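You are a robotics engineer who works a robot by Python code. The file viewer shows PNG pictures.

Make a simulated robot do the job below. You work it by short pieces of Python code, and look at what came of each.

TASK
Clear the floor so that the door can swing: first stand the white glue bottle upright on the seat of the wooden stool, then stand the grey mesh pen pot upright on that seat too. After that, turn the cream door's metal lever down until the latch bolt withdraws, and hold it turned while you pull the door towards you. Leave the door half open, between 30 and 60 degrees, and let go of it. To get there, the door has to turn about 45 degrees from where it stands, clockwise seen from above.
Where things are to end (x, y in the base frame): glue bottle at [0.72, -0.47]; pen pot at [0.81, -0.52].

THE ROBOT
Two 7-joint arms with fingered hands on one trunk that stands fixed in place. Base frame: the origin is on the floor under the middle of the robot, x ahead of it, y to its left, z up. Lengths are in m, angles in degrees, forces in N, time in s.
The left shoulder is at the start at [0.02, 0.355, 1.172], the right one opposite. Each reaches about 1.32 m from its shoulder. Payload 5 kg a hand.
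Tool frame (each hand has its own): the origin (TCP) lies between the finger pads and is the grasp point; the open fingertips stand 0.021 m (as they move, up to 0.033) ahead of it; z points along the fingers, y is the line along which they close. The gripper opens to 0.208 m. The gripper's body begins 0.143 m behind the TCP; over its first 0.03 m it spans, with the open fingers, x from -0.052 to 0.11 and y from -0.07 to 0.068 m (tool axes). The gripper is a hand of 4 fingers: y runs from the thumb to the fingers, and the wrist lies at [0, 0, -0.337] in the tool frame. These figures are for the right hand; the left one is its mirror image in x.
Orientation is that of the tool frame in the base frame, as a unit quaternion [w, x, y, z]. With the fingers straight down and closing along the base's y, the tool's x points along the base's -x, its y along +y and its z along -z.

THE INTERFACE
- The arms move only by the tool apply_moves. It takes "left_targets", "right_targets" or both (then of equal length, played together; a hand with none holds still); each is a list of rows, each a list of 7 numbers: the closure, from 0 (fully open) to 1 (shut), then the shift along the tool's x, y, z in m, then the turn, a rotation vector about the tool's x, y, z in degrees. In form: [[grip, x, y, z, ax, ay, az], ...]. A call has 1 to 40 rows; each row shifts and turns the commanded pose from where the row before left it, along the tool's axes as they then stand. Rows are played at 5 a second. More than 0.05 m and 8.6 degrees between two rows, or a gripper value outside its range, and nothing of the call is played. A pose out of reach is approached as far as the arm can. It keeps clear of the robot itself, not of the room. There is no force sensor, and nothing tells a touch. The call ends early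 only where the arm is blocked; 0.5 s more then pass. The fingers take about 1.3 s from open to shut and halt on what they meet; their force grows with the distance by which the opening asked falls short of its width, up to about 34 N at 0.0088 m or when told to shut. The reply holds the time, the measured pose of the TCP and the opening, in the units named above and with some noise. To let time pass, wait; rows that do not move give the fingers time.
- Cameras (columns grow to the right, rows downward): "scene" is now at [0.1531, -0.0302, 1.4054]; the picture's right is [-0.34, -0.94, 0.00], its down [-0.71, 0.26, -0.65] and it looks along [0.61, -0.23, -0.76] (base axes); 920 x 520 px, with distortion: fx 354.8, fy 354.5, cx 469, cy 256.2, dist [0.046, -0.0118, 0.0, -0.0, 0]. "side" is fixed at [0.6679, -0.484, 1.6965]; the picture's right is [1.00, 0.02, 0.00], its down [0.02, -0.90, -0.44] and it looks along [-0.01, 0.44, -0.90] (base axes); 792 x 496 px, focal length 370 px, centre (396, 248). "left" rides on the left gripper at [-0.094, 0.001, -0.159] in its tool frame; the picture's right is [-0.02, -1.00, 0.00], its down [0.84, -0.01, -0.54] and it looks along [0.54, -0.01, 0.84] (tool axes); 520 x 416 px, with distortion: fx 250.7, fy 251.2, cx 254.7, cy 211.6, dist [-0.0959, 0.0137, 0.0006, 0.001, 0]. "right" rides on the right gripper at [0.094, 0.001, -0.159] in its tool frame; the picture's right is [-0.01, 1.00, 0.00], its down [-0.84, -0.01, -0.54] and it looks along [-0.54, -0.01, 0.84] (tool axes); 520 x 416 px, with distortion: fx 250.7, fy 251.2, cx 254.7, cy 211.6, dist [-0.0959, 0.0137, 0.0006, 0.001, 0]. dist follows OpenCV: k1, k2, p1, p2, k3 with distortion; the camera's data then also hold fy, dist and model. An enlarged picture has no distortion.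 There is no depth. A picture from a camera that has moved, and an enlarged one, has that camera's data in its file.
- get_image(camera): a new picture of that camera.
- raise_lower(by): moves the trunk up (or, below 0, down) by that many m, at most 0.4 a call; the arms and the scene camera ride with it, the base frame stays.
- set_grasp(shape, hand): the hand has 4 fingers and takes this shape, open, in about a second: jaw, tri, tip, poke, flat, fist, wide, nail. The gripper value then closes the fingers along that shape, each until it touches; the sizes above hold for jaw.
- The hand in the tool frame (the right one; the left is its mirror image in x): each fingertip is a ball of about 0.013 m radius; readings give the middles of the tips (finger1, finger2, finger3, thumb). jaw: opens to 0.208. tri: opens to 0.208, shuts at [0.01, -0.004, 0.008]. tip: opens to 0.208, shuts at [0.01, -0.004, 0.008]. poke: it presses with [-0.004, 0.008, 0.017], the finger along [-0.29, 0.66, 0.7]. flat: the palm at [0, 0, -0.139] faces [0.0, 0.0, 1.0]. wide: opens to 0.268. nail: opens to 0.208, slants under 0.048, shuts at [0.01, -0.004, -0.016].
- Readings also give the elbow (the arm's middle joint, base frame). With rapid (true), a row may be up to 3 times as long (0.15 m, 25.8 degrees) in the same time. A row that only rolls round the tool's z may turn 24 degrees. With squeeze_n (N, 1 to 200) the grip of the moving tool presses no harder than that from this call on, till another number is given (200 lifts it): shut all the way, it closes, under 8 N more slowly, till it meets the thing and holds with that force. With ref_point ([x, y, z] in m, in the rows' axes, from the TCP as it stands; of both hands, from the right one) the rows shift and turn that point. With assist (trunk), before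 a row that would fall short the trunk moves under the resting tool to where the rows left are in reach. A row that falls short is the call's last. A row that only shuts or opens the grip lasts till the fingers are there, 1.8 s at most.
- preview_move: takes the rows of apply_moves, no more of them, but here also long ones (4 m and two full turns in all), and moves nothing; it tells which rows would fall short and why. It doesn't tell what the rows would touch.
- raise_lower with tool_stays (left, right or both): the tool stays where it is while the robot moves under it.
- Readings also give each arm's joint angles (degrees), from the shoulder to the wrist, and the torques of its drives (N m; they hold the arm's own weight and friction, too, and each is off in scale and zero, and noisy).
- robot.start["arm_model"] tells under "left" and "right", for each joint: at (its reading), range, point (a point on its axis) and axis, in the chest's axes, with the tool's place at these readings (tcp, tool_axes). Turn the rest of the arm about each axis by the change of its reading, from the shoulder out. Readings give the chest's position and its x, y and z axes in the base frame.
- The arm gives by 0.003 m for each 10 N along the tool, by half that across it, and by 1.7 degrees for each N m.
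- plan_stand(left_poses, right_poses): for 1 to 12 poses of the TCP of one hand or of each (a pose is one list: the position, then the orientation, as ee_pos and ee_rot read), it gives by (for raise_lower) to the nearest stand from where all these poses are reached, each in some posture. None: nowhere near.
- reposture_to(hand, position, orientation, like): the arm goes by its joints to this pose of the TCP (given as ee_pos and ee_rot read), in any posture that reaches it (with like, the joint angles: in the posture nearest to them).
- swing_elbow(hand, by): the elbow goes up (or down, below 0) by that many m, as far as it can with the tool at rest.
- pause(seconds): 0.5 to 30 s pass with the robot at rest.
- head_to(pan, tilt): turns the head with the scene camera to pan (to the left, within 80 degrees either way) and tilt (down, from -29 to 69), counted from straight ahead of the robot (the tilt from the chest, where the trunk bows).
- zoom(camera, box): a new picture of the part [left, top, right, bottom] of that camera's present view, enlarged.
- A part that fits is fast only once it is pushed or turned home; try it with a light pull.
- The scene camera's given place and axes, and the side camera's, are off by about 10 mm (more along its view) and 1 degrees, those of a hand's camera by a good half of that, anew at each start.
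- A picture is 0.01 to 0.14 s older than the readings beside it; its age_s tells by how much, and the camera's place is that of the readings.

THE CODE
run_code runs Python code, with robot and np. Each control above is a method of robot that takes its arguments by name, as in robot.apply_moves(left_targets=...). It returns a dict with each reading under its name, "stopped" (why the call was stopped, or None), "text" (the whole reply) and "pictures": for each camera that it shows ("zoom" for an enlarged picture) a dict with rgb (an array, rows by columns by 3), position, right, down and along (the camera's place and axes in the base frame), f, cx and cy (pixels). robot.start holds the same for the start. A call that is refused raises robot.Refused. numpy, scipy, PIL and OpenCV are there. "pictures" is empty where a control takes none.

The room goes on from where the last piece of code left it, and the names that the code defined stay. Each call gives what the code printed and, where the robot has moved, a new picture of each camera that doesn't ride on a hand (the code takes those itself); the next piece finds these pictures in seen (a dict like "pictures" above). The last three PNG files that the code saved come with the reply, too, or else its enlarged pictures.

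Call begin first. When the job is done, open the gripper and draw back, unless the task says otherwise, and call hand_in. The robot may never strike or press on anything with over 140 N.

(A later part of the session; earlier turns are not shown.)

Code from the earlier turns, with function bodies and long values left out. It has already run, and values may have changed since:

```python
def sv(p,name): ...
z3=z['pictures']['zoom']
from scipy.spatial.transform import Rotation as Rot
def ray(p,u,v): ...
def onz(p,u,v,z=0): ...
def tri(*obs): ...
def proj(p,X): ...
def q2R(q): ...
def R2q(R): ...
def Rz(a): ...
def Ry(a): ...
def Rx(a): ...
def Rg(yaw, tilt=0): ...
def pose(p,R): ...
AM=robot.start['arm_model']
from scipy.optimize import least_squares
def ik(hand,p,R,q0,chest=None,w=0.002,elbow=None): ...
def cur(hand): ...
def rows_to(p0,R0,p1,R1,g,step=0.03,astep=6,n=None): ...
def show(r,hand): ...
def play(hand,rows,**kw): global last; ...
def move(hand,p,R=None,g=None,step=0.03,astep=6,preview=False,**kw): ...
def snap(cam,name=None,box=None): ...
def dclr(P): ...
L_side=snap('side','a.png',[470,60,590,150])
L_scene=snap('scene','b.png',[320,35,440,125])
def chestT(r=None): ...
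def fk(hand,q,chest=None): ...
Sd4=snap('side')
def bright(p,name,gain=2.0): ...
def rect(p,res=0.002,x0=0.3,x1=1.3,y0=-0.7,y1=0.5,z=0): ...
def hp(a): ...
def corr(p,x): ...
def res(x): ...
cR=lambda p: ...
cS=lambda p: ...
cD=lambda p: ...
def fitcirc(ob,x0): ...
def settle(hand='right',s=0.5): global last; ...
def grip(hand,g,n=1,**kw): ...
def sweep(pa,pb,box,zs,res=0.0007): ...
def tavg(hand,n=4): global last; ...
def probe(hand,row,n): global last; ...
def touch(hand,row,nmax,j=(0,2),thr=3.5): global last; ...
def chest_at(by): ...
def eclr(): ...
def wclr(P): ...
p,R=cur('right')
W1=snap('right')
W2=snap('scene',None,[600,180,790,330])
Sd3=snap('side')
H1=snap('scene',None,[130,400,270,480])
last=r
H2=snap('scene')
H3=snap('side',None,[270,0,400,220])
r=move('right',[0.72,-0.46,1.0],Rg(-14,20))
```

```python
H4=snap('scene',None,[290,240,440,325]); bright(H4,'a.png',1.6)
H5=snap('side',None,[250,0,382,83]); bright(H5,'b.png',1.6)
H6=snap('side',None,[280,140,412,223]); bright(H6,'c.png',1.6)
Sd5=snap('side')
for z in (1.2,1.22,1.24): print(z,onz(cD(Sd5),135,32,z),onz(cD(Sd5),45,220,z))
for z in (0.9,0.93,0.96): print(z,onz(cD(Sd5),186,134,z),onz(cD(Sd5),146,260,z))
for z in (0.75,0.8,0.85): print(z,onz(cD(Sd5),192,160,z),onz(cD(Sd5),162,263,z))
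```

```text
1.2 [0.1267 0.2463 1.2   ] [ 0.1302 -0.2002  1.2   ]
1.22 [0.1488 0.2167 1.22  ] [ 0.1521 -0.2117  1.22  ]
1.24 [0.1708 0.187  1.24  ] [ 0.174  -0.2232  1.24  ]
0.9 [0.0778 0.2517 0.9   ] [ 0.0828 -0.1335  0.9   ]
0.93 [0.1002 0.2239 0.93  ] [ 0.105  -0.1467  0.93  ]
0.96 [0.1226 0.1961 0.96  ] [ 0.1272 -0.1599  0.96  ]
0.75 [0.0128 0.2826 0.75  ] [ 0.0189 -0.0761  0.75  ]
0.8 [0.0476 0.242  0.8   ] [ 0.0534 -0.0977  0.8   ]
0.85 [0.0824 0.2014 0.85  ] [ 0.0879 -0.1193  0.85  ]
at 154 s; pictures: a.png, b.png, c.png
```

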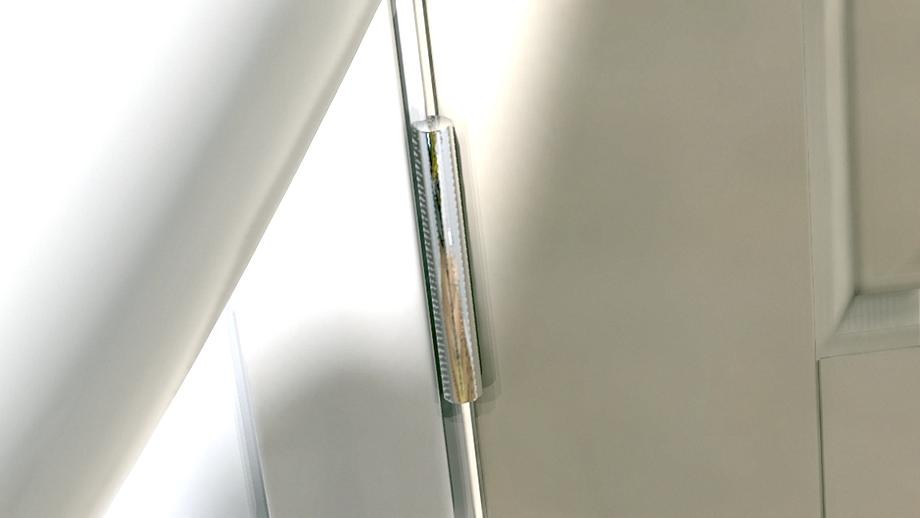

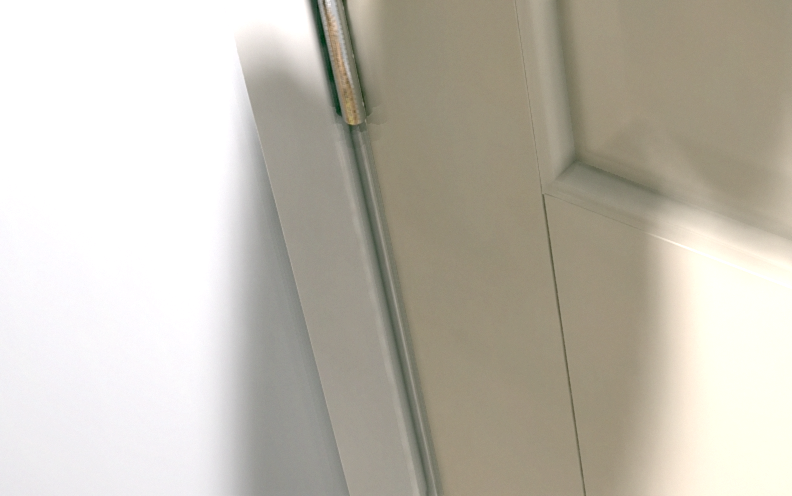

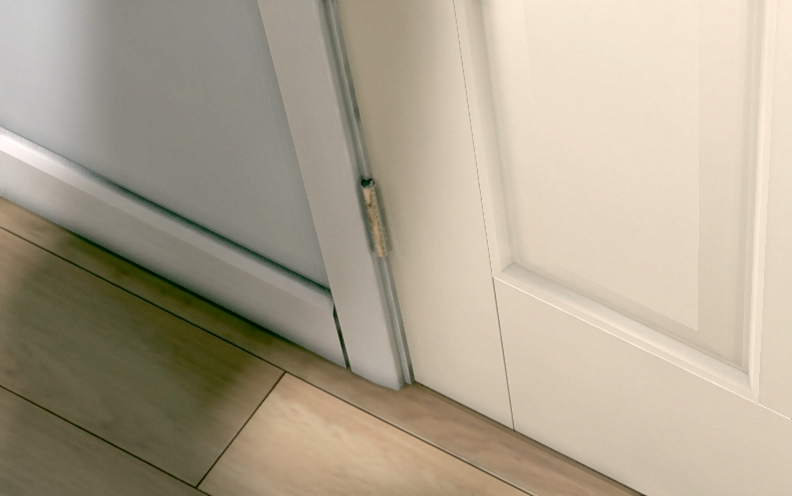

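```python
print('mid hinge bottom',tri((cS(H4),462,396),(cD(H5),354,119)))
print('low hinge top',tri((cS(H1),262,222),(cD(H6),367,183)))
print('low hinge bottom',tri((cS(H1),420,294),(cD(H6),381,252)))
print('door corner',tri((cS(H1),688,398),(cD(H6),414,381)),'stile line bottom',tri((cS(H1),891,165),(cD(H6),514,429)))
print('panel corner',tri((cS(H4),818,359),(cD(H5),543,194)))
L2=snap('scene',None,[615,220,765,305]); bright(L2,'a.png',1.6)
L3=snap('side',None,[460,65,592,148]); bright(L3,'b.png',1.6)
print('tip',tri((cS(L_scene),310,398),(cD(L_side),192,224),(cS(z3),349,362)))
print('keyhole',tri((cS(L_scene),437,375),(cD(L_side),432,333),(cS(z3),468,321)))
print('plate corners',tri((cS(L_scene),344,105),(cD(L_side),482,118)),tri((cS(L_scene),414,71),(cD(L_side),570,149)),tri((cS(L_scene),420,469),(cD(L_side),374,369)),tri((cS(L_scene),478,430),(cD(L_side),447,398)))
```

```text
mid hinge bottom (array([0.4057, 0.5958, 1.007 ]), [0.0016, 0.0016])
low hinge top (array([0.4065, 0.5983, 0.2927]), [0.0, 0.0])
low hinge bottom (array([0.4062, 0.5985, 0.2027]), [0.0004, 0.0004])
door corner (array([0.4115, 0.6001, 0.0077]), [0.0011, 0.0011]) stile line bottom (array([0.5033, 0.5516, 0.0055]), [0.0009, 0.0009])
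panel corner (array([0.5015, 0.5477, 1.0014]), [0.0015, 0.0015])
tip (array([0.9065, 0.2552, 1.0197]), [0.0002, 0.0013, 0.0011])
keyhole (array([1.0305, 0.2408, 0.9682]), [0.0009, 0.002, 0.0011])
plate corners (array([1.0154, 0.2524, 1.0809]), [0.0006, 0.0006]) (array([1.0485, 0.2321, 1.0819]), [0.0012, 0.0012]) (array([1.016 , 0.2526, 0.9334]), [0.0014, 0.0014]) (array([1.048 , 0.2325, 0.935 ]), [0.0016, 0.0016])
at 154 s; pictures: a.png, b.png
```

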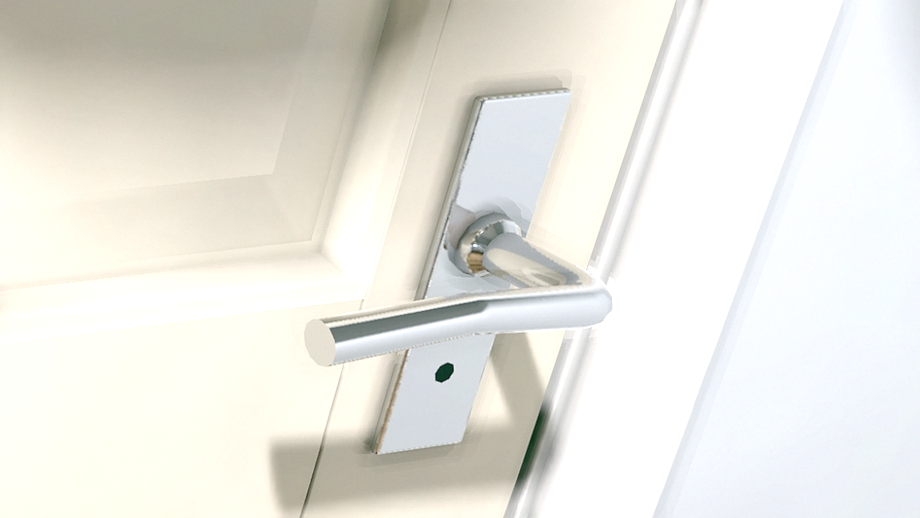

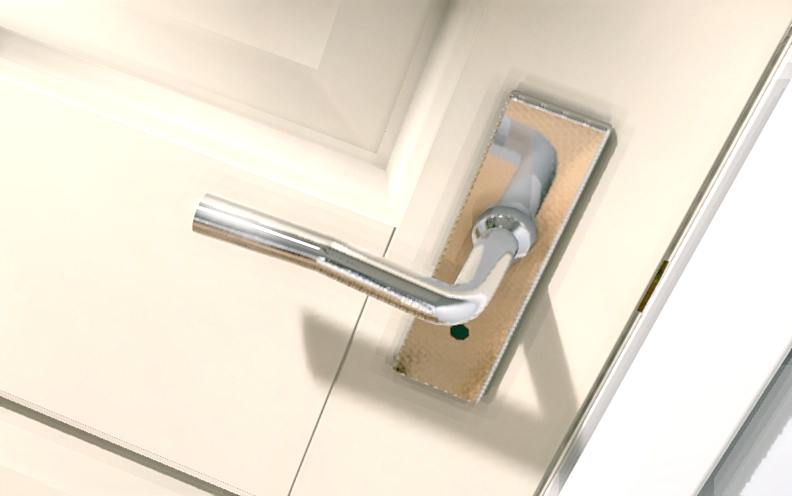

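```python
HN=np.array([0.406,0.598]);A0=-28.5
def un(al=0):
    a=np.radians(A0-al);u=np.array([np.cos(a),np.sin(a),0]);return u,np.array([u[1],-u[0],0])
dd=un()[0][:2];dn=un()[1][:2]
print('back corner',onz(cD(Sd4),150,112),onz(cD(Sd4),0,240))
def spheres(hand,q,chest=None):
    t,R,P=fk(hand,q,chest);S=[]
    for f,r in ((0.3,0.10),(0.5,0.10),(0.7,0.085),(1,0.09)): S.append((P[1]+f*(P[3]-P[1]),r))
    for f,r in ((0.3,0.06),(0.55,0.08),(0.75,0.08),(1,0.075)): S.append((P[3]+f*(P[5]-P[3]),r))
    sx=1 if hand=='right' else -1
    for o,r in (([0,0,-0.24],0.06),([0,0,-0.17],0.08),([0,0,-0.07],0.085),([0,0,0],0.05),([0.09*sx,0,-0.165],0.03)): S.append((t+R@o,r))
    return np.array([s[0] for s in S]),np.array([s[1] for s in S])
def boxd(C,lo,hi): 
    d=np.maximum(lo-C,C-hi);return np.linalg.norm(np.maximum(d,0),axis=1)+np.minimum(d.max(1),0)
def bodyclr(C,r,chest=None):
    c,Cx=chestT() if chest is None else chest
    L=(C-c)@Cx
    d=np.minimum.reduce([boxd(L,np.array([-0.15,-0.212,-0.02]),np.array([0.154,0.212,0.135]))-0.03,boxd(L,np.array([-0.13,-0.18,-0.3]),np.array([0.125,0.18,0]))-0.025,
        np.linalg.norm(L-[0.02,0,0.28],axis=1)-0.16,boxd(C,np.array([0,0,0]),np.array([0,0,c[2]-0.2]))-0.11])
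    return d-r
q0=np.array(last['left_joint angles']);qf=np.array([-45,8,0,115,-90,70,-60.])
t,R,P=fk('left',qf);print(t,R[:,2],P[3],P[5])
N=8
def cost(x):
    Q=np.vstack([q0,x.reshape(-1,7),qf]);e=[0.002*np.diff(Q,axis=0).ravel()]
    for k in range(1,2*N):
        q=(Q[k//2]+Q[(k+1)//2])/2;C,r=spheres('left',q)
        e.append(5*np.minimum(0,dclr(C)-r-0.09));e.append(5*np.minimum(0,bodyclr(C,r)-0.035));e.append(5*np.minimum(0,np.linalg.norm(C-[0.97,0.22,1.02],axis=1)-r-0.16))
        e.append(5*np.minimum(0,C[:,1]-r+0.2));e.append(5*np.minimum(0,1.95-C[:,2]-r))
    return np.concatenate(e)
lo,hi=np.array(AM['left']['range']).T
x0=np.linspace(q0,qf,N+1)[1:-1].ravel()
s=least_squares(cost,x0,bounds=(np.tile(lo+8,N-1),np.tile(hi-8,N-1)),max_nfev=25,x_scale=10)
QL=np.vstack([q0,s.x.reshape(-1,7),qf])
for q in QL:
    C,r=spheres('left',q);t,R,P=fk('left',q);print(np.round(q),np.round(t,2),np.round(P[3],2),'door %.3f body %.3f'%((dclr(C)-r).min(),bodyclr(C,r).min()))
```

```text
back corner [-0.8609  1.2615  0.    ] [-1.3636  0.3685 -0.    ]
[0.1909 0.0833 0.4366] [ 0.2259 -0.9507 -0.2124] [-0.3117  0.4268  0.709 ] [0.1148 0.4038 0.5082]
[132.  10. -78.  56. -88.  89. -59.] [0.83 0.03 1.49] [0.39 0.41 1.43] door 0.078 body 0.030
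[144.  11. -66.  59. -91.  91. -59.] [0.65 0.   1.71] [0.31 0.42 1.51] door 0.113 body 0.033
[100.   2. -58.  62. -93.  93. -59.] [ 0.81 -0.15  1.15] [0.52 0.34 1.19] door 0.082 body 0.009
[ 26.   5. -51.  70. -93.  90. -59.] [ 0.38 -0.15  0.4 ] [0.26 0.37 0.64] door 0.176 body 0.055
[ 12.   7. -41.  79. -93.  86. -59.] [ 0.33 -0.14  0.41] [0.15 0.4  0.6 ] door 0.210 body 0.062
[ -2.   7. -31.  88. -92.  82. -60.] [ 0.29 -0.13  0.43] [0.03 0.4  0.58] door 0.261 body 0.064
[-17.   8. -20.  97. -91.  78. -60.] [ 0.27 -0.09  0.43] [-0.09  0.41  0.59] door 0.272 body 0.067
[-31.   8. -10. 106. -91.  74. -60.] [ 0.24 -0.01  0.43] [-0.21  0.42  0.64] door 0.253 body 0.046
[-45.   8.   0. 115. -90.  70. -60.] [0.19 0.08 0.44] [-0.31  0.43  0.71] door 0.235 body 0.036
at 154 s; pictures: none, as the robot has not moved
```

```python
QL=np.array([q0,[115,4,-70,58,-90,80,-59],[95,3,-60,64,-90,75,-59],[70,4,-55,72,-90,70,-59],[45,6,-45,85,-85,65,-59],[20,8,-35,100,-70,60,-59],[-10,11,-20,112,-45,62,-59],[-32,12,-8,120,-20,70,-59],[-45,12,0,122,0,75,-59]],float)
for a,b in zip(QL[:-1],QL[1:]):
  for f in (0.5,1):
    q=a+f*(b-a);C,r=spheres('left',q);t,R,P=fk('left',q);print(np.round(q),np.round(t,2),np.round(R[:,2],2),np.round(P[3],2),np.round(P[5],2),'door %.3f body %.3f'%((dclr(C)-r).min(),bodyclr(C,r).min()),(dclr(C)-r).argmin(),bodyclr(C,r).argmin())
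```

```text
[124.   7. -74.  57. -89.  85. -59.] [ 0.86 -0.06  1.4 ] [ 0.58 -0.35 -0.74] [0.44 0.38 1.38] [0.66 0.06 1.64] door 0.079 body 0.022 3 0
[115.   4. -70.  58. -90.  80. -59.] [ 0.87 -0.14  1.31] [ 0.48 -0.47 -0.74] [0.48 0.36 1.31] [0.71 0.02 1.56] door 0.086 body 0.014 3 0
[105.   4. -65.  61. -90.  78. -59.] [ 0.86 -0.18  1.21] [ 0.34 -0.58 -0.74] [0.51 0.35 1.23] [0.74 0.01 1.46] door 0.074 body 0.013 3 0
[ 95.   3. -60.  64. -90.  75. -59.] [ 0.84 -0.22  1.13] [ 0.2  -0.68 -0.71] [0.53 0.35 1.15] [0.77 0.01 1.37] door 0.068 body 0.013 3 0
[ 82.   4. -58.  68. -90.  72. -59.] [ 0.81 -0.24  1.  ] [ 0.07 -0.74 -0.67] [0.53 0.36 1.04] [0.79 0.01 1.23] door 0.063 body 0.014 3 0
[ 70.   4. -55.  72. -90.  70. -59.] [ 0.77 -0.25  0.89] [-0.05 -0.8  -0.6 ] [0.51 0.36 0.93] [0.79 0.02 1.09] door 0.070 body 0.018 3 0
[ 58.   5. -50.  78. -88.  68. -59.] [ 0.7  -0.26  0.84] [-0.16 -0.88 -0.45] [0.46 0.37 0.83] [0.76 0.04 0.99] door 0.081 body 0.028 3 0
[ 45.   6. -45.  85. -85.  65. -59.] [ 0.64 -0.25  0.8 ] [-0.2  -0.94 -0.28] [0.4  0.38 0.74] [0.71 0.06 0.89] door 0.103 body 0.042 3 0
[ 32.   7. -40.  92. -78.  62. -59.] [ 0.57 -0.23  0.81] [-0.23 -0.97 -0.03] [0.32 0.39 0.67] [0.65 0.1  0.82] door 0.132 body 0.057 3 0
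[ 20.   8. -35. 100. -70.  60. -59.] [ 0.52 -0.19  0.82] [-0.18 -0.96  0.2 ] [0.22 0.41 0.62] [0.58 0.13 0.76] door 0.168 body 0.065 3 0
[  5.  10. -28. 106. -58.  61. -59.] [ 0.47 -0.1   0.83] [-0.08 -0.9   0.44] [0.09 0.42 0.59] [0.5  0.2  0.68] door 0.212 body 0.070 3 0
[-10.  11. -20. 112. -45.  62. -59.] [ 0.43 -0.    0.82] [ 0.09 -0.79  0.61] [-0.04  0.44  0.59] [0.4  0.26 0.62] door 0.222 body 0.076 7 0
[-21.  12. -14. 116. -32.  66. -59.] [0.39 0.09 0.84] [ 0.19 -0.65  0.74] [-0.13  0.45  0.61] [0.32 0.31 0.59] door 0.218 body 0.078 7 0
[-32.  12.  -8. 120. -20.  70. -59.] [0.34 0.19 0.86] [ 0.3  -0.49  0.82] [-0.22  0.46  0.65] [0.24 0.36 0.58] door 0.216 body 0.077 7 0
[-38.  12.  -4. 121. -10.  72. -59.] [0.32 0.27 0.86] [ 0.39 -0.35  0.85] [-0.26  0.46  0.68] [0.19 0.39 0.57] door 0.214 body 0.073 7 0
[-45.  12.   0. 122.   0.  75. -59.] [0.29 0.35 0.86] [ 0.46 -0.2   0.86] [-0.31  0.46  0.71] [0.14 0.42 0.56] door 0.190 body 0.069 10 0
at 154 s; pictures: none, as the robot has not moved
```

```python
QL=np.array([q0,[115,5,-70,58,-90,80,-59],[95,4,-60,64,-90,72,-59],[70,4,-55,72,-90,62,-59],[45,6,-45,85,-100,60,-59],[20,8,-35,100,-115,60,-59],[-10,11,-20,112,-130,62,-59],[-32,12,-8,120,-145,66,-59],[-45,12,0,122,-155,70,-59]],float)
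for a,b in zip(QL[:-1],QL[1:]):
    q=b;C,r=spheres('left',q);t,R,P=fk('left',q);print(np.round(q),np.round(t,2),np.round(R[:,2],2),np.round(P[3],2),np.round(P[5],2),'door %.3f body %.3f'%((dclr(C)-r).min(),bodyclr(C,r).min()))
def goq(hand,q):
    global last
    t,R,P=fk(hand,q)
    r=robot.reposture_to(hand=hand,position=[float(a) for a in t],orientation=R2q(R),like=[float(a) for a in q]); last=r; show(r,hand)
    print('   dq',np.round(np.array(r[hand+'_joint angles'])-q,1),'elbow-door',dclr(r[hand+'_elbow'])); return r
r=move('right',[0.68,-0.56,1.02],Rg(-14,25))
r=grip('left',0.9); 
r=goq('left',QL[1])
if not r['stopped'] and np.abs(np.array(r['left_joint angles'])-QL[1]).max()<8: r=goq('left',QL[2])
```

```text
[115.   5. -70.  58. -90.  80. -59.] [ 0.87 -0.12  1.31] [ 0.48 -0.47 -0.74] [0.48 0.37 1.31] [0.71 0.03 1.56] door 0.078 body 0.016
[ 95.   4. -60.  64. -90.  72. -59.] [ 0.86 -0.21  1.15] [ 0.24 -0.7  -0.67] [0.53 0.36 1.15] [0.78 0.02 1.37] door 0.061 body 0.015
[ 70.   4. -55.  72. -90.  62. -59.] [ 0.8  -0.27  0.92] [ 0.03 -0.86 -0.51] [0.51 0.36 0.93] [0.79 0.02 1.09] door 0.070 body 0.018
[  45.    6.  -45.   85. -100.   60.  -59.] [ 0.72 -0.25  0.76] [ 0.02 -0.92 -0.39] [0.4  0.38 0.74] [0.71 0.06 0.89] door 0.103 body 0.042
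[  20.    8.  -35.  100. -115.   60.  -59.] [ 0.63 -0.18  0.63] [ 0.14 -0.91 -0.38] [0.22 0.41 0.62] [0.58 0.13 0.76] door 0.168 body 0.065
[ -10.   11.  -20.  112. -130.   62.  -59.] [0.49 0.   0.43] [ 0.28 -0.77 -0.57] [-0.04  0.44  0.59] [0.4  0.26 0.62] door 0.222 body 0.076
[ -32.   12.   -8.  120. -145.   66.  -59.] [0.32 0.18 0.3 ] [ 0.24 -0.51 -0.82] [-0.22  0.46  0.65] [0.24 0.36 0.58] door 0.216 body 0.077
[ -45.   12.    0.  122. -155.   70.  -59.] [0.17 0.32 0.24] [ 0.08 -0.28 -0.96] [-0.31  0.46  0.71] [0.14 0.42 0.56] door 0.212 body 0.069
t 156.0 stopped None right [ 0.68   -0.5609  1.0193] [ 0.213  0.119  0.969 -0.025] open 0.1191 
  q [  96.9   69.4  -68.3  114.    82.1 -100.9  -34.8] elbow [ 0.2312 -0.8211  1.1252] chest 1.0898 
  tau [45.55 -3.86 25.94 -3.62 -2.53  0.52  0.64]
t 159.4 stopped None left [0.8296 0.0277 1.4889] [ 0.377  0.161  0.91  -0.065] open 0.0189 
  q [132.6  10.4 -78.   56.1 -87.9  89.2 -58.9] elbow [0.3936 0.4129 1.4324] chest 1.0898 
  tau [54.5   5.06 15.92 -6.9  -1.63 -2.19  0.12]
t 161.1 stopped None left [ 0.8729 -0.1228  1.3094] [ 0.311  0.22   0.907 -0.181] open 0.02 
  q [117.8   5.8 -75.6  57.9 -84.8  77.  -59.2] elbow [0.4718 0.3718 1.3296] chest 1.0899 
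  tau [63.73  6.03 20.04 -4.46 -0.66 -2.82 -0.21]
   dq [ 2.8  0.8 -5.6 -0.1  5.2 -3.  -0.2] elbow-door [0.1674]
t 163.3 stopped None left [ 0.8566 -0.2131  1.1448] [ 0.222  0.225  0.885 -0.341] open 0.02 
  q [ 97.5   5.  -64.2  63.8 -86.   69.6 -59. ] elbow [0.5307 0.3665 1.1622] chest 1.086 
  tau [69.05 -0.46 25.6   6.91  0.86 -2.78 -0.09]
   dq [ 2.5  1.  -4.2 -0.2  4.  -2.4  0. ] elbow-door [0.1439]
at 163 s; pictures: scene, side
```

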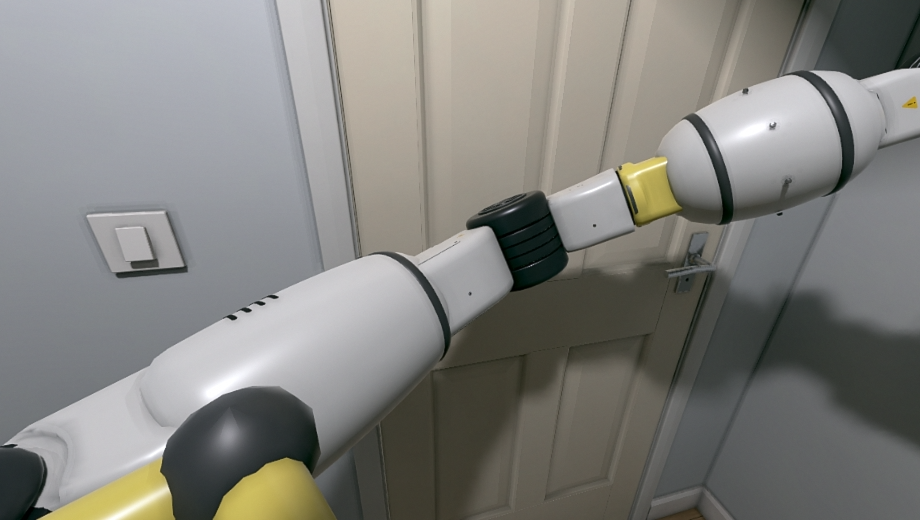

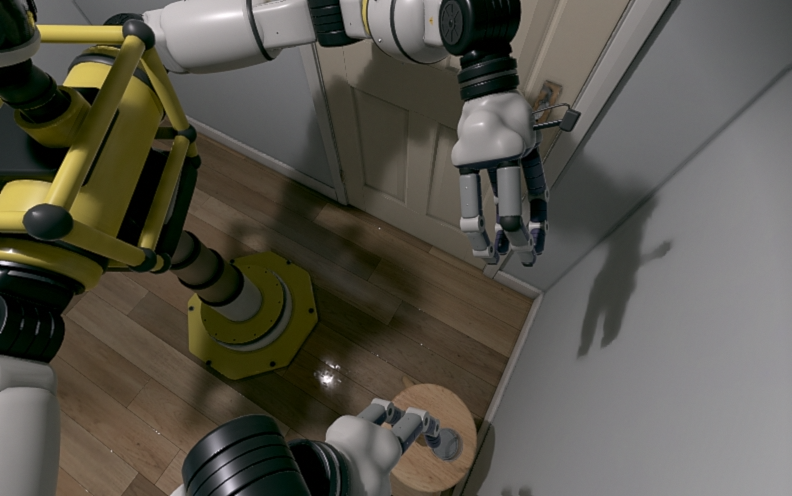

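```python
for q in QL[3:]:
    r=goq('left',q)
    if r['stopped'] or np.abs(np.array(r['left_joint angles'])-q).max()>9: break
last=robot.head_to(pan=10,tilt=35)
```

```text
t 165.8 stopped None left [ 0.7962 -0.2715  0.9169] [ 0.111  0.169  0.853 -0.482] open 0.02 
  q [ 72.8   5.9 -60.2  72.1 -85.   58.5 -59.5] elbow [0.5135 0.3762 0.9521] chest 1.0871 
  tau [ 67.4  -10.14  24.32  15.24   2.16  -2.72  -0.13]
   dq [ 2.8  1.9 -5.2  0.1  5.  -3.5 -0.5] elbow-door [0.1436]
t 168.0 stopped None left [ 0.7168 -0.2473  0.7598] [ 0.078  0.101  0.827 -0.548] open 0.02 
  q [ 52.3  12.  -57.   85.3 -90.4  49.9 -57.8] elbow [0.43   0.4289 0.7906] chest 1.0849 
  tau [ 59.2  -12.72  23.23  20.79   2.46  -2.74  -0.27]
   dq [  7.3   6.  -12.    0.3   9.6 -10.1   1.2] elbow-door [0.1372]
at 169 s; pictures: scene, side
```

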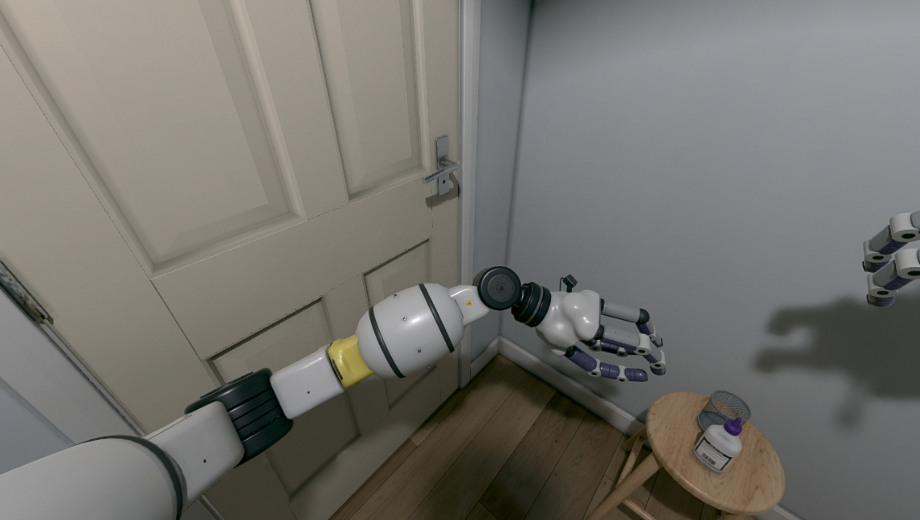

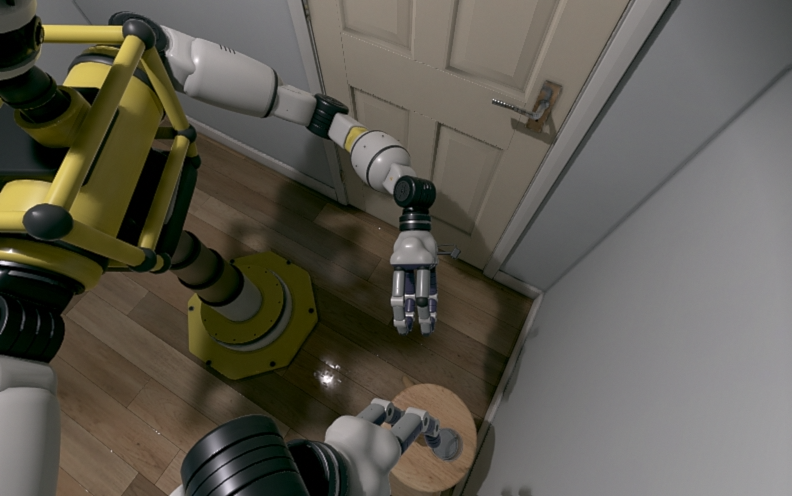

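```python
r=robot.swing_elbow(hand='left',by=-0.06); last=r; show(r,'left'); print(dclr(r['left_elbow']))
for q in [(QL[4]+QL[5])/2,QL[5],(QL[5]+QL[6])/2,QL[6],QL[7],QL[8]]:
    r=goq('left',q)
    if r['stopped'] or dclr(r['left_elbow'])[0]<0.15: break
    dz=fk('left',q)[2][3][2]-r['left_elbow'][2]
    if dz<-0.03:
        r=robot.swing_elbow(hand='left',by=float(dz)); last=r; show(r,'left')
```

```text
t 170.7 stopped None left [ 0.7163 -0.246   0.7607] [ 0.078  0.1    0.828 -0.547] open 0.02 
  q [  43.6    4.5  -42.3   85.3 -102.2   62.4  -59.2] elbow [0.3912 0.3713 0.7313] chest 1.085 
  tau [ 54.94 -15.19  15.92  23.67   2.88  -2.61  -0.08]
[0.2063]
t 172.2 stopped None left [ 0.6745 -0.217   0.6899] [ 0.088  0.066  0.826 -0.553] open 0.02 
  q [ 45.1  17.5 -59.5  92.6 -94.8  42.7 -54.7] elbow [0.3845 0.4758 0.7444] chest 1.0839 
  tau [ 54.3  -10.33  22.08  22.16   2.08  -2.77  -0.11]
   dq [ 12.6  10.5 -19.5   0.1  12.7 -17.3   4.3] elbow-door [0.1177]
at 172 s; pictures: scene, side
```

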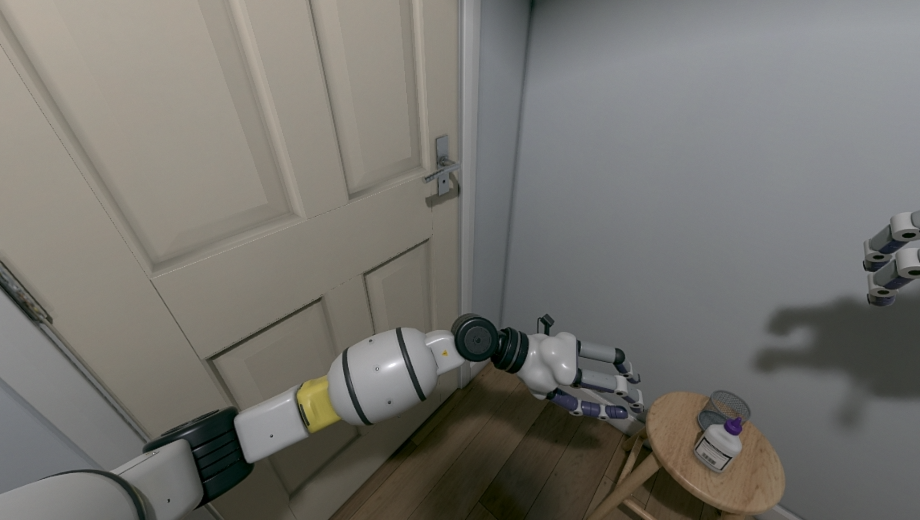

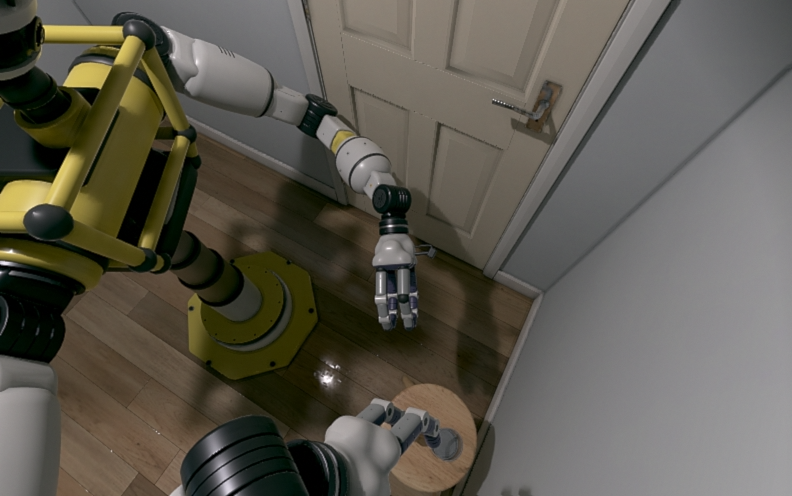

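```python
r=robot.swing_elbow(hand='left',by=-0.085); last=r; show(r,'left'); print(dclr(r['left_elbow']))
def lerpQ(s):
    i=min(int(s),len(QL)-2);return QL[i]+(s-i)*(QL[i+1]-QL[i])
for s in (4.75,5.0,5.25,5.5):
    t,R,P=fk('left',lerpQ(s))
    r=move('left',t,R); c=dclr(r['left_elbow'])[0]; print('   s',s,'clr',c,'planned elbow',P[3])
    if r['stopped'] or c<0.16: break
```

```text
t 173.7 stopped None left [ 0.6741 -0.2173  0.6897] [ 0.086  0.068  0.827 -0.552] open 0.02 
  q [  32.     6.2  -38.9   92.4 -108.1   61.1  -59.6] elbow [0.3094 0.3877 0.6679] chest 1.0854 
  tau [ 48.45 -15.53  11.34  26.02   2.96  -2.43  -0.19]
[0.2309]
t 174.6 stopped None left [ 0.6508 -0.1967  0.653 ] [ 0.095  0.043  0.825 -0.555] open 0.02 
  q [  26.8    8.8  -39.    96.4 -110.2   57.9  -58.4] elbow [0.2734 0.4107 0.6438] chest 1.0854 
  tau [ 46.29 -16.76  12.35  26.89   2.86  -2.71  -0.13]
   s 4.75 clr 0.2278736968120102 planned elbow [0.2687 0.3997 0.64  ]
t 175.4 stopped None left [ 0.6268 -0.177   0.6234] [ 0.099  0.027  0.831 -0.546] open 0.02 
  q [  22.4   11.   -38.8  100.  -113.1   56.8  -57. ] elbow [0.2379 0.4276 0.6273] chest 1.0859 
  tau [ 40.8  -15.98  10.82  26.68   2.56  -2.63  -0.16]
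   s 5.0 clr 0.2299608235972391 planned elbow [0.2198 0.4054 0.6166]
t 176.4 stopped None left [ 0.6031 -0.1348  0.5718] [ 0.097 -0.017  0.839 -0.535] open 0.02 
  q [  16.1   14.3  -37.6  103.2 -115.6   54.3  -55. ] elbow [0.1832 0.4599 0.6094] chest 1.0856 
  tau [ 38.58 -12.36   8.76  27.47   2.46  -2.28   0.  ]
   s 5.25 clr 0.22767561504445818 planned elbow [0.1581 0.414  0.5966]
t 177.5 stopped None left [ 0.5756 -0.0947  0.5224] [ 0.102 -0.054  0.85  -0.513] open 0.02 
  q [  10.4   17.8  -37.   106.3 -119.4   51.8  -52.2] elbow [0.1359 0.4906 0.6011] chest 1.0856 
  tau [32.07 -8.15 10.48 28.44  2.39 -2.36 -0.12]
   s 5.5 clr 0.2232655390460153 planned elbow [0.0941 0.4228 0.5839]
at 177 s; pictures: scene, side
```

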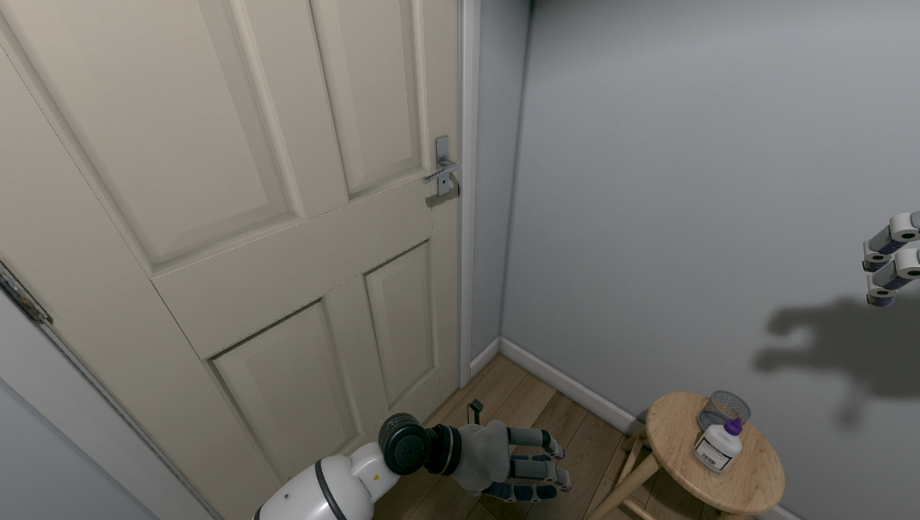

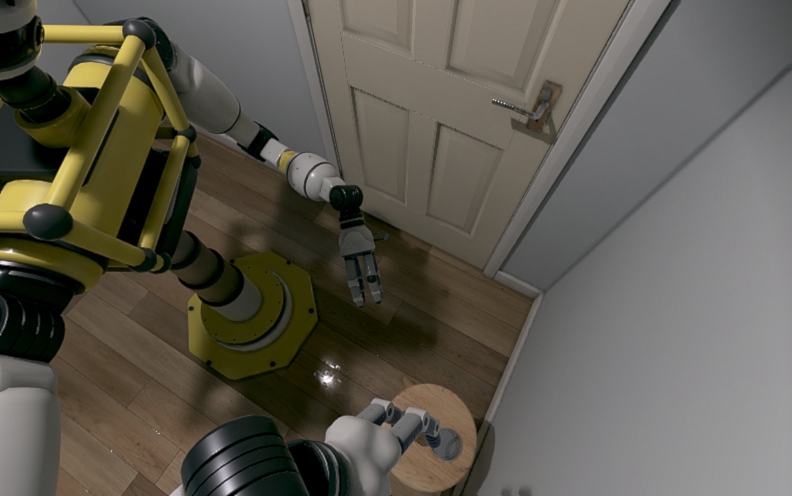

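```python
for s in (5.75,6.0,6.25,6.5,6.75,7.0,7.33,7.66,8.0):
    t,R,P=fk('left',lerpQ(s))
    r=move('left',t,R); c=dclr(r['left_elbow'])[0]; C,rr=spheres('left',r['left_joint angles']); print('   s',s,'clr',c,'body',bodyclr(C,rr).min(),'planned elbow',P[3])
    if r['stopped'] or c<0.17: break
```

```text
t 178.4 stopped None left [ 0.5341 -0.0499  0.4674] [ 0.094 -0.091  0.863 -0.488] open 0.0201 
  q [   3.9   21.4  -35.8  108.9 -122.4   50.1  -50.1] elbow [0.0807 0.5209 0.6049] chest 1.0856 
  tau [29.79 -4.69  7.45 29.3   2.29 -2.3   0.  ]
   s 5.75 clr 0.2229765440986881 body 0.0992822905429887 planned elbow [0.0291 0.4316 0.5801]
t 179.4 stopped None left [0.4954 0.0015 0.4273] [ 0.092 -0.128  0.876 -0.457] open 0.0201 
  q [  -2.8   24.6  -33.5  112.2 -126.8   49.3  -46.7] elbow [0.0267 0.5497 0.6124] chest 1.0854 
  tau [21.68 -0.97  7.91 28.16  2.15 -2.32 -0.14]
   s 6.0 clr 0.2234331843080424 body 0.10534334719277899 planned elbow [-0.0357  0.4404  0.5848]
t 180.6 stopped None left [0.4574 0.0421 0.3861] [ 0.088 -0.15   0.891 -0.419] open 0.0201 
  q [  -7.7   27.2  -32.5  114.1 -131.7   49.4  -43.6] elbow [-0.0109  0.5697  0.6209] chest 1.0854 
  tau [18.29  4.17  7.19 26.8   1.74 -2.64 -0.1 ]
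   s 6.25 clr 0.22379801144056438 body 0.1093658216045609 planned elbow [-0.0826  0.4444  0.593 ]
t 181.6 stopped None left [0.4166 0.0891 0.354 ] [ 0.084 -0.172  0.904 -0.382] open 0.0201 
  q [ -13.2   30.   -30.8  116.2 -135.8   48.9  -40.8] elbow [-0.0549  0.5935  0.6402] chest 1.0854 
  tau [14.79  6.2   8.69 29.35  1.66 -2.4  -0.06]
   s 6.5 clr 0.22387714961063232 body 0.11310651468862162 planned elbow [-0.1286  0.4484  0.6058]
t 182.7 stopped None left [0.3712 0.1344 0.3197] [ 0.075 -0.196  0.919 -0.335] open 0.0201 
  q [ -18.5   32.   -29.2  117.9 -141.1   50.1  -37.1] elbow [-0.0924  0.6123  0.656 ] chest 1.0854 
  tau [10.25  5.89  7.53 28.17  1.3  -1.78 -0.09]
   s 6.75 clr 0.22524884140232276 body 0.11514791537597546 planned elbow [-0.1731  0.4524  0.623 ]
t 183.9 stopped None left [0.3221 0.184  0.2978] [ 0.062 -0.211  0.932 -0.288] open 0.0201 
  q [ -24.2   34.7  -26.9  120.3 -145.1   51.8  -34.5] elbow [-0.1237  0.6305  0.6811] chest 1.0849 
  tau [ 6.77  8.83  5.67 26.94  1.25 -1.45 -0.06]
   s 7.0 clr 0.22418943914800077 body 0.11783346709024978 planned elbow [-0.2158  0.4565  0.6444]
t 185.0 stopped None left [0.2726 0.2262 0.2706] [ 0.048 -0.223  0.942 -0.247] open 0.0201 
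  q [ -29.1   36.3  -25.5  119.9 -148.1   51.7  -33.1] elbow [-0.1578  0.6421  0.7075] chest 1.0908 
  tau [ 1.98 10.84  5.02 25.84  1.16 -1.75 -0.15]
   s 7.33 clr 0.23026627436597455 body 0.11879687947371556 planned elbow [-0.2477  0.4582  0.6632]
t 186.1 stopped None left [0.2236 0.2747 0.2565] [ 0.025 -0.239  0.951 -0.196] open 0.0201 
  q [ -33.6   38.5  -23.6  121.3 -151.    54.7  -29.9] elbow [-0.1775  0.6603  0.7315] chest 1.0908 
  tau [-1.61 12.22  4.9  25.93  1.03 -0.93  0.02]
   s 7.66 clr 0.22367183049264105 body 0.12077493765375136 planned elbow [-0.277   0.4593  0.6903]
t 187.2 stopped None left [0.1673 0.3223 0.2425] [ 0.007 -0.251  0.957 -0.146] open 0.0201 
  q [ -39.    40.6  -21.7  122.2 -154.6   56.2  -27.2] elbow [-0.2049  0.6747  0.7614] chest 1.0908 
  tau [-3.47 11.73  3.4  25.43  0.43 -0.75 -0.36]
   s 8.0 clr 0.22409101410142201 body 0.12227809357700942 planned elbow [-0.3067  0.461   0.7148]
at 187 s; pictures: scene, side
```

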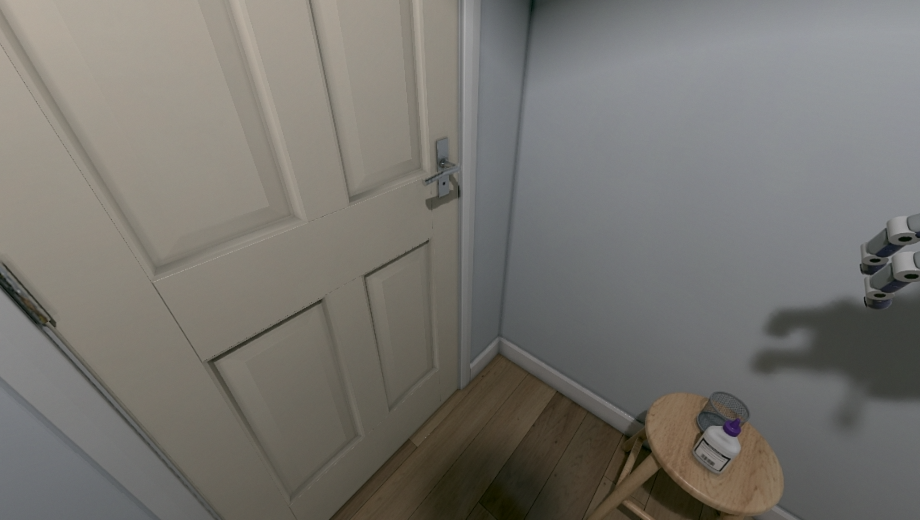

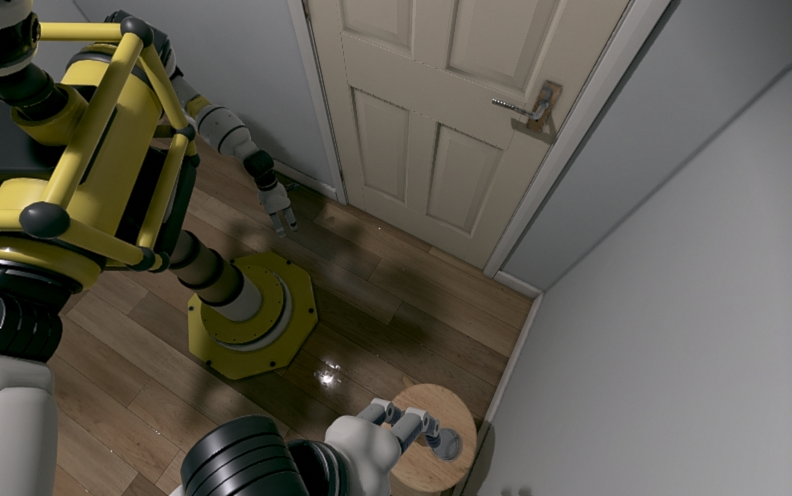

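```python
LU,LZ,LN=0.7193,1.02,0.062
def doorpose(al,th,phi,psi=0,rg=0.075,back=0,deep=0.010,flip=False):
    u,n=un(al);zz=np.array([0,0,1.]);A=np.array([HN[0],HN[1],LZ])+LU*u
    R=np.array([u,-zz,-n]).T
    R=R@Rx(phi)   # fingers up by phi
    R=R@Ry(psi)
    if flip:R=R@Rz(180)
    p=-rg*u+LN*n+R[:,2]*(deep-back)
    T=Rot.from_rotvec(n*np.radians(th)).as_matrix()
    return A+T@p,T@R
p,R=doorpose(0,0,20,-10);print(p,R[:,2],R[:,0],un())
def evalpath(ch,phi,psi,th=40,alend=45,verbose=False):
    chest=(np.array([0,0,ch]),np.eye(3));q=np.array([50,30,-60,70,0,0,0.]);out=[]
    for al,t in [(0,0),(0,th),(15,th),(30,th),(38,th),(alend,th),(alend,0)]:
        p,R=doorpose(al,t,phi,psi);w=p-0.337*R[:,2]
        q,e,ea,P=ik('right',p,R,q,chest,elbow=np.array([0.1,-0.9,0.7]))
        C,r=spheres('right',q,chest);b=bodyclr(C,r,chest)
        out.append((e,np.linalg.norm(w-P[1]),b[4:].min()))
        if verbose: print(al,t,np.round(q),'e %.3f'%e,'wrist',np.round(w,2),'elb',np.round(P[3],2),'d %.3f body %.3f'%out[-1][1:],b[4:].argmin()+4)
    o=np.array(out);print('chest',ch,'phi',phi,'psi',psi,'err %.3f reach %.3f..%.3f'%(o[:,0].max(),o[:,1].min(),o[:,1].max()),'body',np.round(o[3:,2],3))
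for ch in (1.09,1.24):
    for phi in (0,15,30):
        for psi in (0,-15):
            evalpath(ch,phi,psi)
```

```text
[0.9455 0.245  1.0234] [0.289  0.8961 0.3368] [ 0.9433 -0.3265  0.0594] (array([ 0.8788, -0.4772,  0.    ]), array([-0.4772, -0.8788,  0.    ]))
chest 1.09 phi 0 psi 0 err 0.050 reach 0.307..0.844 body [ 0.006 -0.058 -0.098 -0.104]
chest 1.09 phi 0 psi -15 err 0.083 reach 0.282..0.892 body [ 0.206  0.071 -0.064 -0.08 ]
chest 1.09 phi 15 psi 0 err 0.025 reach 0.332..0.899 body [ 0.157  0.017 -0.089 -0.109]
chest 1.09 phi 15 psi -15 err 0.048 reach 0.303..0.941 body [ 0.252  0.15  -0.046 -0.095]
chest 1.09 phi 30 psi 0 err 0.000 reach 0.385..0.970 body [0.231 0.172 0.077 0.029]
chest 1.09 phi 30 psi -15 err 0.011 reach 0.358..1.006 body [0.306 0.214 0.107 0.   ]
chest 1.24 phi 0 psi 0 err 0.010 reach 0.371..0.878 body [ 0.047 -0.051 -0.105 -0.124]
chest 1.24 phi 0 psi -15 err 0.021 reach 0.348..0.916 body [ 0.203  0.024 -0.072 -0.053]
chest 1.24 phi 15 psi 0 err 0.000 reach 0.433..0.942 body [0.196 0.12  0.027 0.002]
chest 1.24 phi 15 psi -15 err 0.000 reach 0.390..0.972 body [ 0.228  0.141  0.043 -0.007]
chest 1.24 phi 30 psi 0 err 0.016 reach 0.494..1.018 body [ 0.211  0.142  0.067 -0.007]
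chest 1.24 phi 30 psi -15 err 0.028 reach 0.454..1.044 body [0.279 0.207 0.127 0.084]
at 187 s; pictures: none, as the robot has not moved
```

```python
def chain(poses,g=0.8,start=None):
    p0,R0=cur('right') if start is None else start;rows=[]
    for p,R in poses:
        rows+=rows_to(p0,R0,p,R,g,n=1);p0,R0=p,R
    return rows
for flip in (False,True):
  for phi,psi in ((28,0),(28,-7)):
    ps=[(np.array([0.76,-0.30,1.03]),Rg(30,70))]
    ps+=[doorpose(0,0,phi,psi,0.068,back=0.15,flip=flip),doorpose(0,0,phi,psi,0.068,flip=flip)]+[doorpose(0,t,phi,psi,0.068,flip=flip) for t in (15,30,45)]+[doorpose(a,40,phi,psi,0.068,flip=flip) for a in range(0,46,5)]+[doorpose(45,t,phi,psi,0.068,flip=flip) for t in (30,20,10,0)]
    r=robot.preview_move(right_targets=chain(ps)); print(flip,phi,psi,r['text'],'\n')
evalpath(1.09,28,0,verbose=True);evalpath(1.09,28,-7,verbose=True)
```

```text
False 28 0 right hand would fall short: row 16 (row 16: joint 4 at its end (1 is at the shoulder); short by 0.006 m and 0.0 degrees; another posture of the arm reaches the last pose; with assist the robot looks for a place from which the rows are in reach)
right fingertips at the last pose, as now bent (base frame): [[0.587, -0.057, 0.964], [0.571, -0.001, 0.964], [0.504, -0.021, 1.092], [0.521, -0.078, 1.092]] 

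False 28 -7 right hand would fall short: row 16, 17, 18 (row 16: joint 4 at its end (1 is at the shoulder); short by 0.021 m and 2.0 degrees; another posture of the arm reaches the last pose; with assist the robot looks for a place from which the rows are in reach)
right fingertips at the last pose, as now bent (base frame): [[0.589, -0.054, 0.965], [0.566, -0.001, 0.962], [0.5, -0.02, 1.091], [0.523, -0.075, 1.094]] 

True 28 0 every row is in reach
right fingertips at the last pose, as now bent (base frame): [[0.504, -0.021, 1.092], [0.521, -0.077, 1.092], [0.587, -0.057, 0.964], [0.57, 0.0, 0.964]] 

True 28 -7 right hand would fall short: row 16, 17, 18 (row 16: joint 4 at its end (1 is at the shoulder); short by 0.021 m and 2.0 degrees; another posture of the arm reaches the last pose; with assist the robot looks for a place from which the rows are in reach)
right fingertips at the last pose, as now bent (base frame): [[0.5, -0.02, 1.091], [0.523, -0.074, 1.094], [0.589, -0.054, 0.965], [0.566, 0.0, 0.962]] 

0 0 [  55.   -0.  -51.   61.    1.   25. -135.] e 0.000 wrist [ 0.8  -0.02  0.87] elb [ 0.45 -0.33  0.82] d 0.883 body 0.350 4
0 40 [  67.   -3.  -59.   33.  -10.   54. -155.] e 0.000 wrist [ 0.91 -0.07  0.85] elb [ 0.49 -0.29  0.91] d 0.960 body 0.407 4
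15 40 [  48.   22.  -56.   88.   -4.   18. -165.] e 0.000 wrist [ 0.72 -0.18  0.85] elb [ 0.4  -0.52  0.78] d 0.756 body 0.352 4
30 40 [  26.   31.  -45.  120.  -35.   -7. -147.] e 0.000 wrist [ 0.5  -0.23  0.85] elb [ 0.24 -0.6   0.7 ] d 0.552 body 0.235 5
38 40 [  25.   40.  -54.  134.  -54.  -27. -134.] e 0.000 wrist [ 0.39 -0.24  0.85] elb [ 0.21 -0.66  0.73] d 0.452 body 0.169 6
45 40 [  21.   42.  -62.  144.  -59.  -42. -140.] e 0.000 wrist [ 0.29 -0.23  0.85] elb [ 0.18 -0.67  0.72] d 0.376 body 0.069 7
45 0 [  25.   26.  -71.  141.  -72.  -64. -110.] e 0.000 wrist [ 0.25 -0.12  0.87] elb [ 0.23 -0.55  0.67] d 0.400 body 0.026 6
chest 1.09 phi 28 psi 0 err 0.000 reach 0.376..0.960 body [0.235 0.169 0.069 0.026]
0 0 [  59.   -0.  -54.   53.   -3.   35. -128.] e 0.000 wrist [ 0.84 -0.03  0.87] elb [ 0.47 -0.32  0.85] d 0.909 body 0.374 4
0 40 [  71.   -7.  -59.   22.  -15.   63. -150.] e 0.000 wrist [ 0.93 -0.09  0.88] elb [ 0.5  -0.26  0.95] d 0.976 body 0.408 4
15 40 [  52.   24.  -57.   86.  -20.   22. -146.] e 0.000 wrist [ 0.74 -0.2   0.88] elb [ 0.41 -0.53  0.81] d 0.765 body 0.374 4
30 40 [  35.   38.  -51.  120.  -25.   -6. -149.] e 0.000 wrist [ 0.52 -0.26  0.88] elb [ 0.28 -0.65  0.76] d 0.552 body 0.274 6
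38 40 [  26.   43.  -51.  135.  -34.  -21. -147.] e 0.000 wrist [ 0.4  -0.27  0.88] elb [ 0.22 -0.68  0.75] d 0.444 body 0.189 7
45 40 [  18.   43.  -53.  144.  -47.  -31. -147.] e 0.008 wrist [ 0.3  -0.26  0.88] elb [ 0.16 -0.68  0.72] d 0.360 body 0.097 7
45 0 [  24.   31.  -68.  143.  -68.  -55. -108.] e 0.000 wrist [ 0.27 -0.16  0.87] elb [ 0.22 -0.59  0.68] d 0.386 body 0.041 7
chest 1.09 phi 28 psi -7 err 0.008 reach 0.360..0.976 body [0.274 0.189 0.097 0.041]
at 187 s; pictures: scene, side
```

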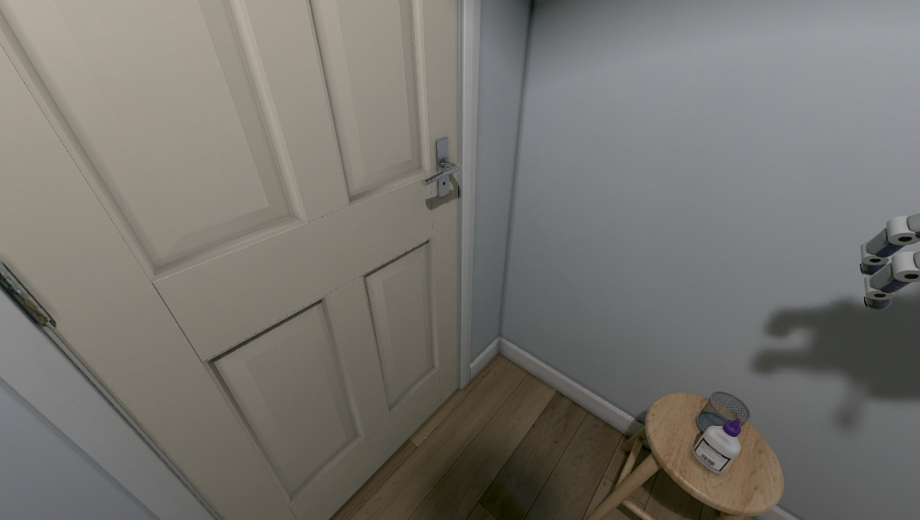

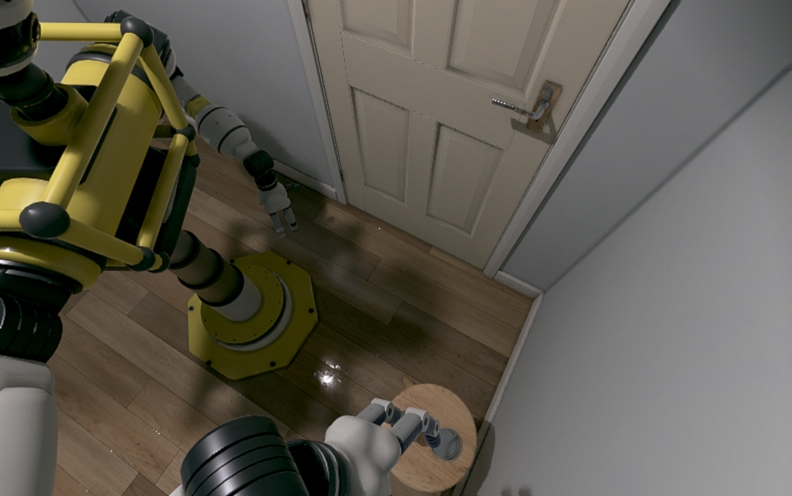

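```python
r=robot.raise_lower(by=0.02); last=r; show(r,'left'); show(r,'right'); print(dclr(r['left_elbow']))
PHI=27
r=move('right',[0.74,-0.30,1.03],Rg(30,70),g=0.0); eclr()
p,R=doorpose(0,0,10,0,0.068,back=0.17,flip=True)
r=move('right',p,R); eclr(); settle()
K1=snap('right'); bright(K1,'a.png',1.4)
```

```text
t 188.2 stopped None left [0.1684 0.3225 0.2637] [ 0.006 -0.25   0.958 -0.144] open 0.0201 
  q [ -37.3   43.1  -24.9  122.1 -155.2   55.4  -23.7] elbow [-0.1846  0.6935  0.7893] chest 1.1114 
  tau [-2.64 14.63  4.03 26.38  0.33 -0.48 -0.22]
t 188.2 stopped None right [ 0.6799 -0.5623  1.039 ] [ 0.215  0.119  0.969 -0.022] open 0.1191 
  q [  76.2   64.6  -42.8  114.2   75.8 -109.9  -36.8] elbow [ 0.2644 -0.8025  1.0783] chest 1.1114 
  tau [46.33  6.85 24.18 -0.96 -2.58  0.77  0.87]
[0.1979]
t 190.8 stopped None right [ 0.7393 -0.2985  1.0281] [ 0.554 -0.214  0.792  0.145] open 0.2068 
  q [ 55.6  70.  -45.1 133.5  50.4 -46.4 -50. ] elbow [ 0.2005 -0.8253  1.0105] chest 1.1056 
  tau [40.58 16.47 27.31  1.29 -3.43  2.69  0.62]
   elbow to bottle 0.735, to seat 0.756
t 194.4 stopped None right [0.873  0.0929 0.9948] [0.186 0.158 0.622 0.744] open 0.2068 
  q [ 44.7  18.5 -42.   92.4  97.2 -20.8 -48.1] elbow [ 0.3856 -0.4916  0.7747] chest 1.1056 
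  tau [64.69 -4.87 22.84 20.28  2.18  2.46  0.25]
   elbow to bottle 0.363, to seat 0.402
t 194.9 stopped None right [0.8727 0.0933 0.9946] [0.187 0.159 0.624 0.742] open 0.2068 
  q [ 44.9  18.8 -42.5  92.7  96.5 -20.4 -47.3] elbow [ 0.387  -0.4977  0.7734] chest 1.1056 
  tau [65.2  -2.27 23.64 21.08  1.28  2.76  0.83]
at 195 s; pictures: scene, side, a.png
```

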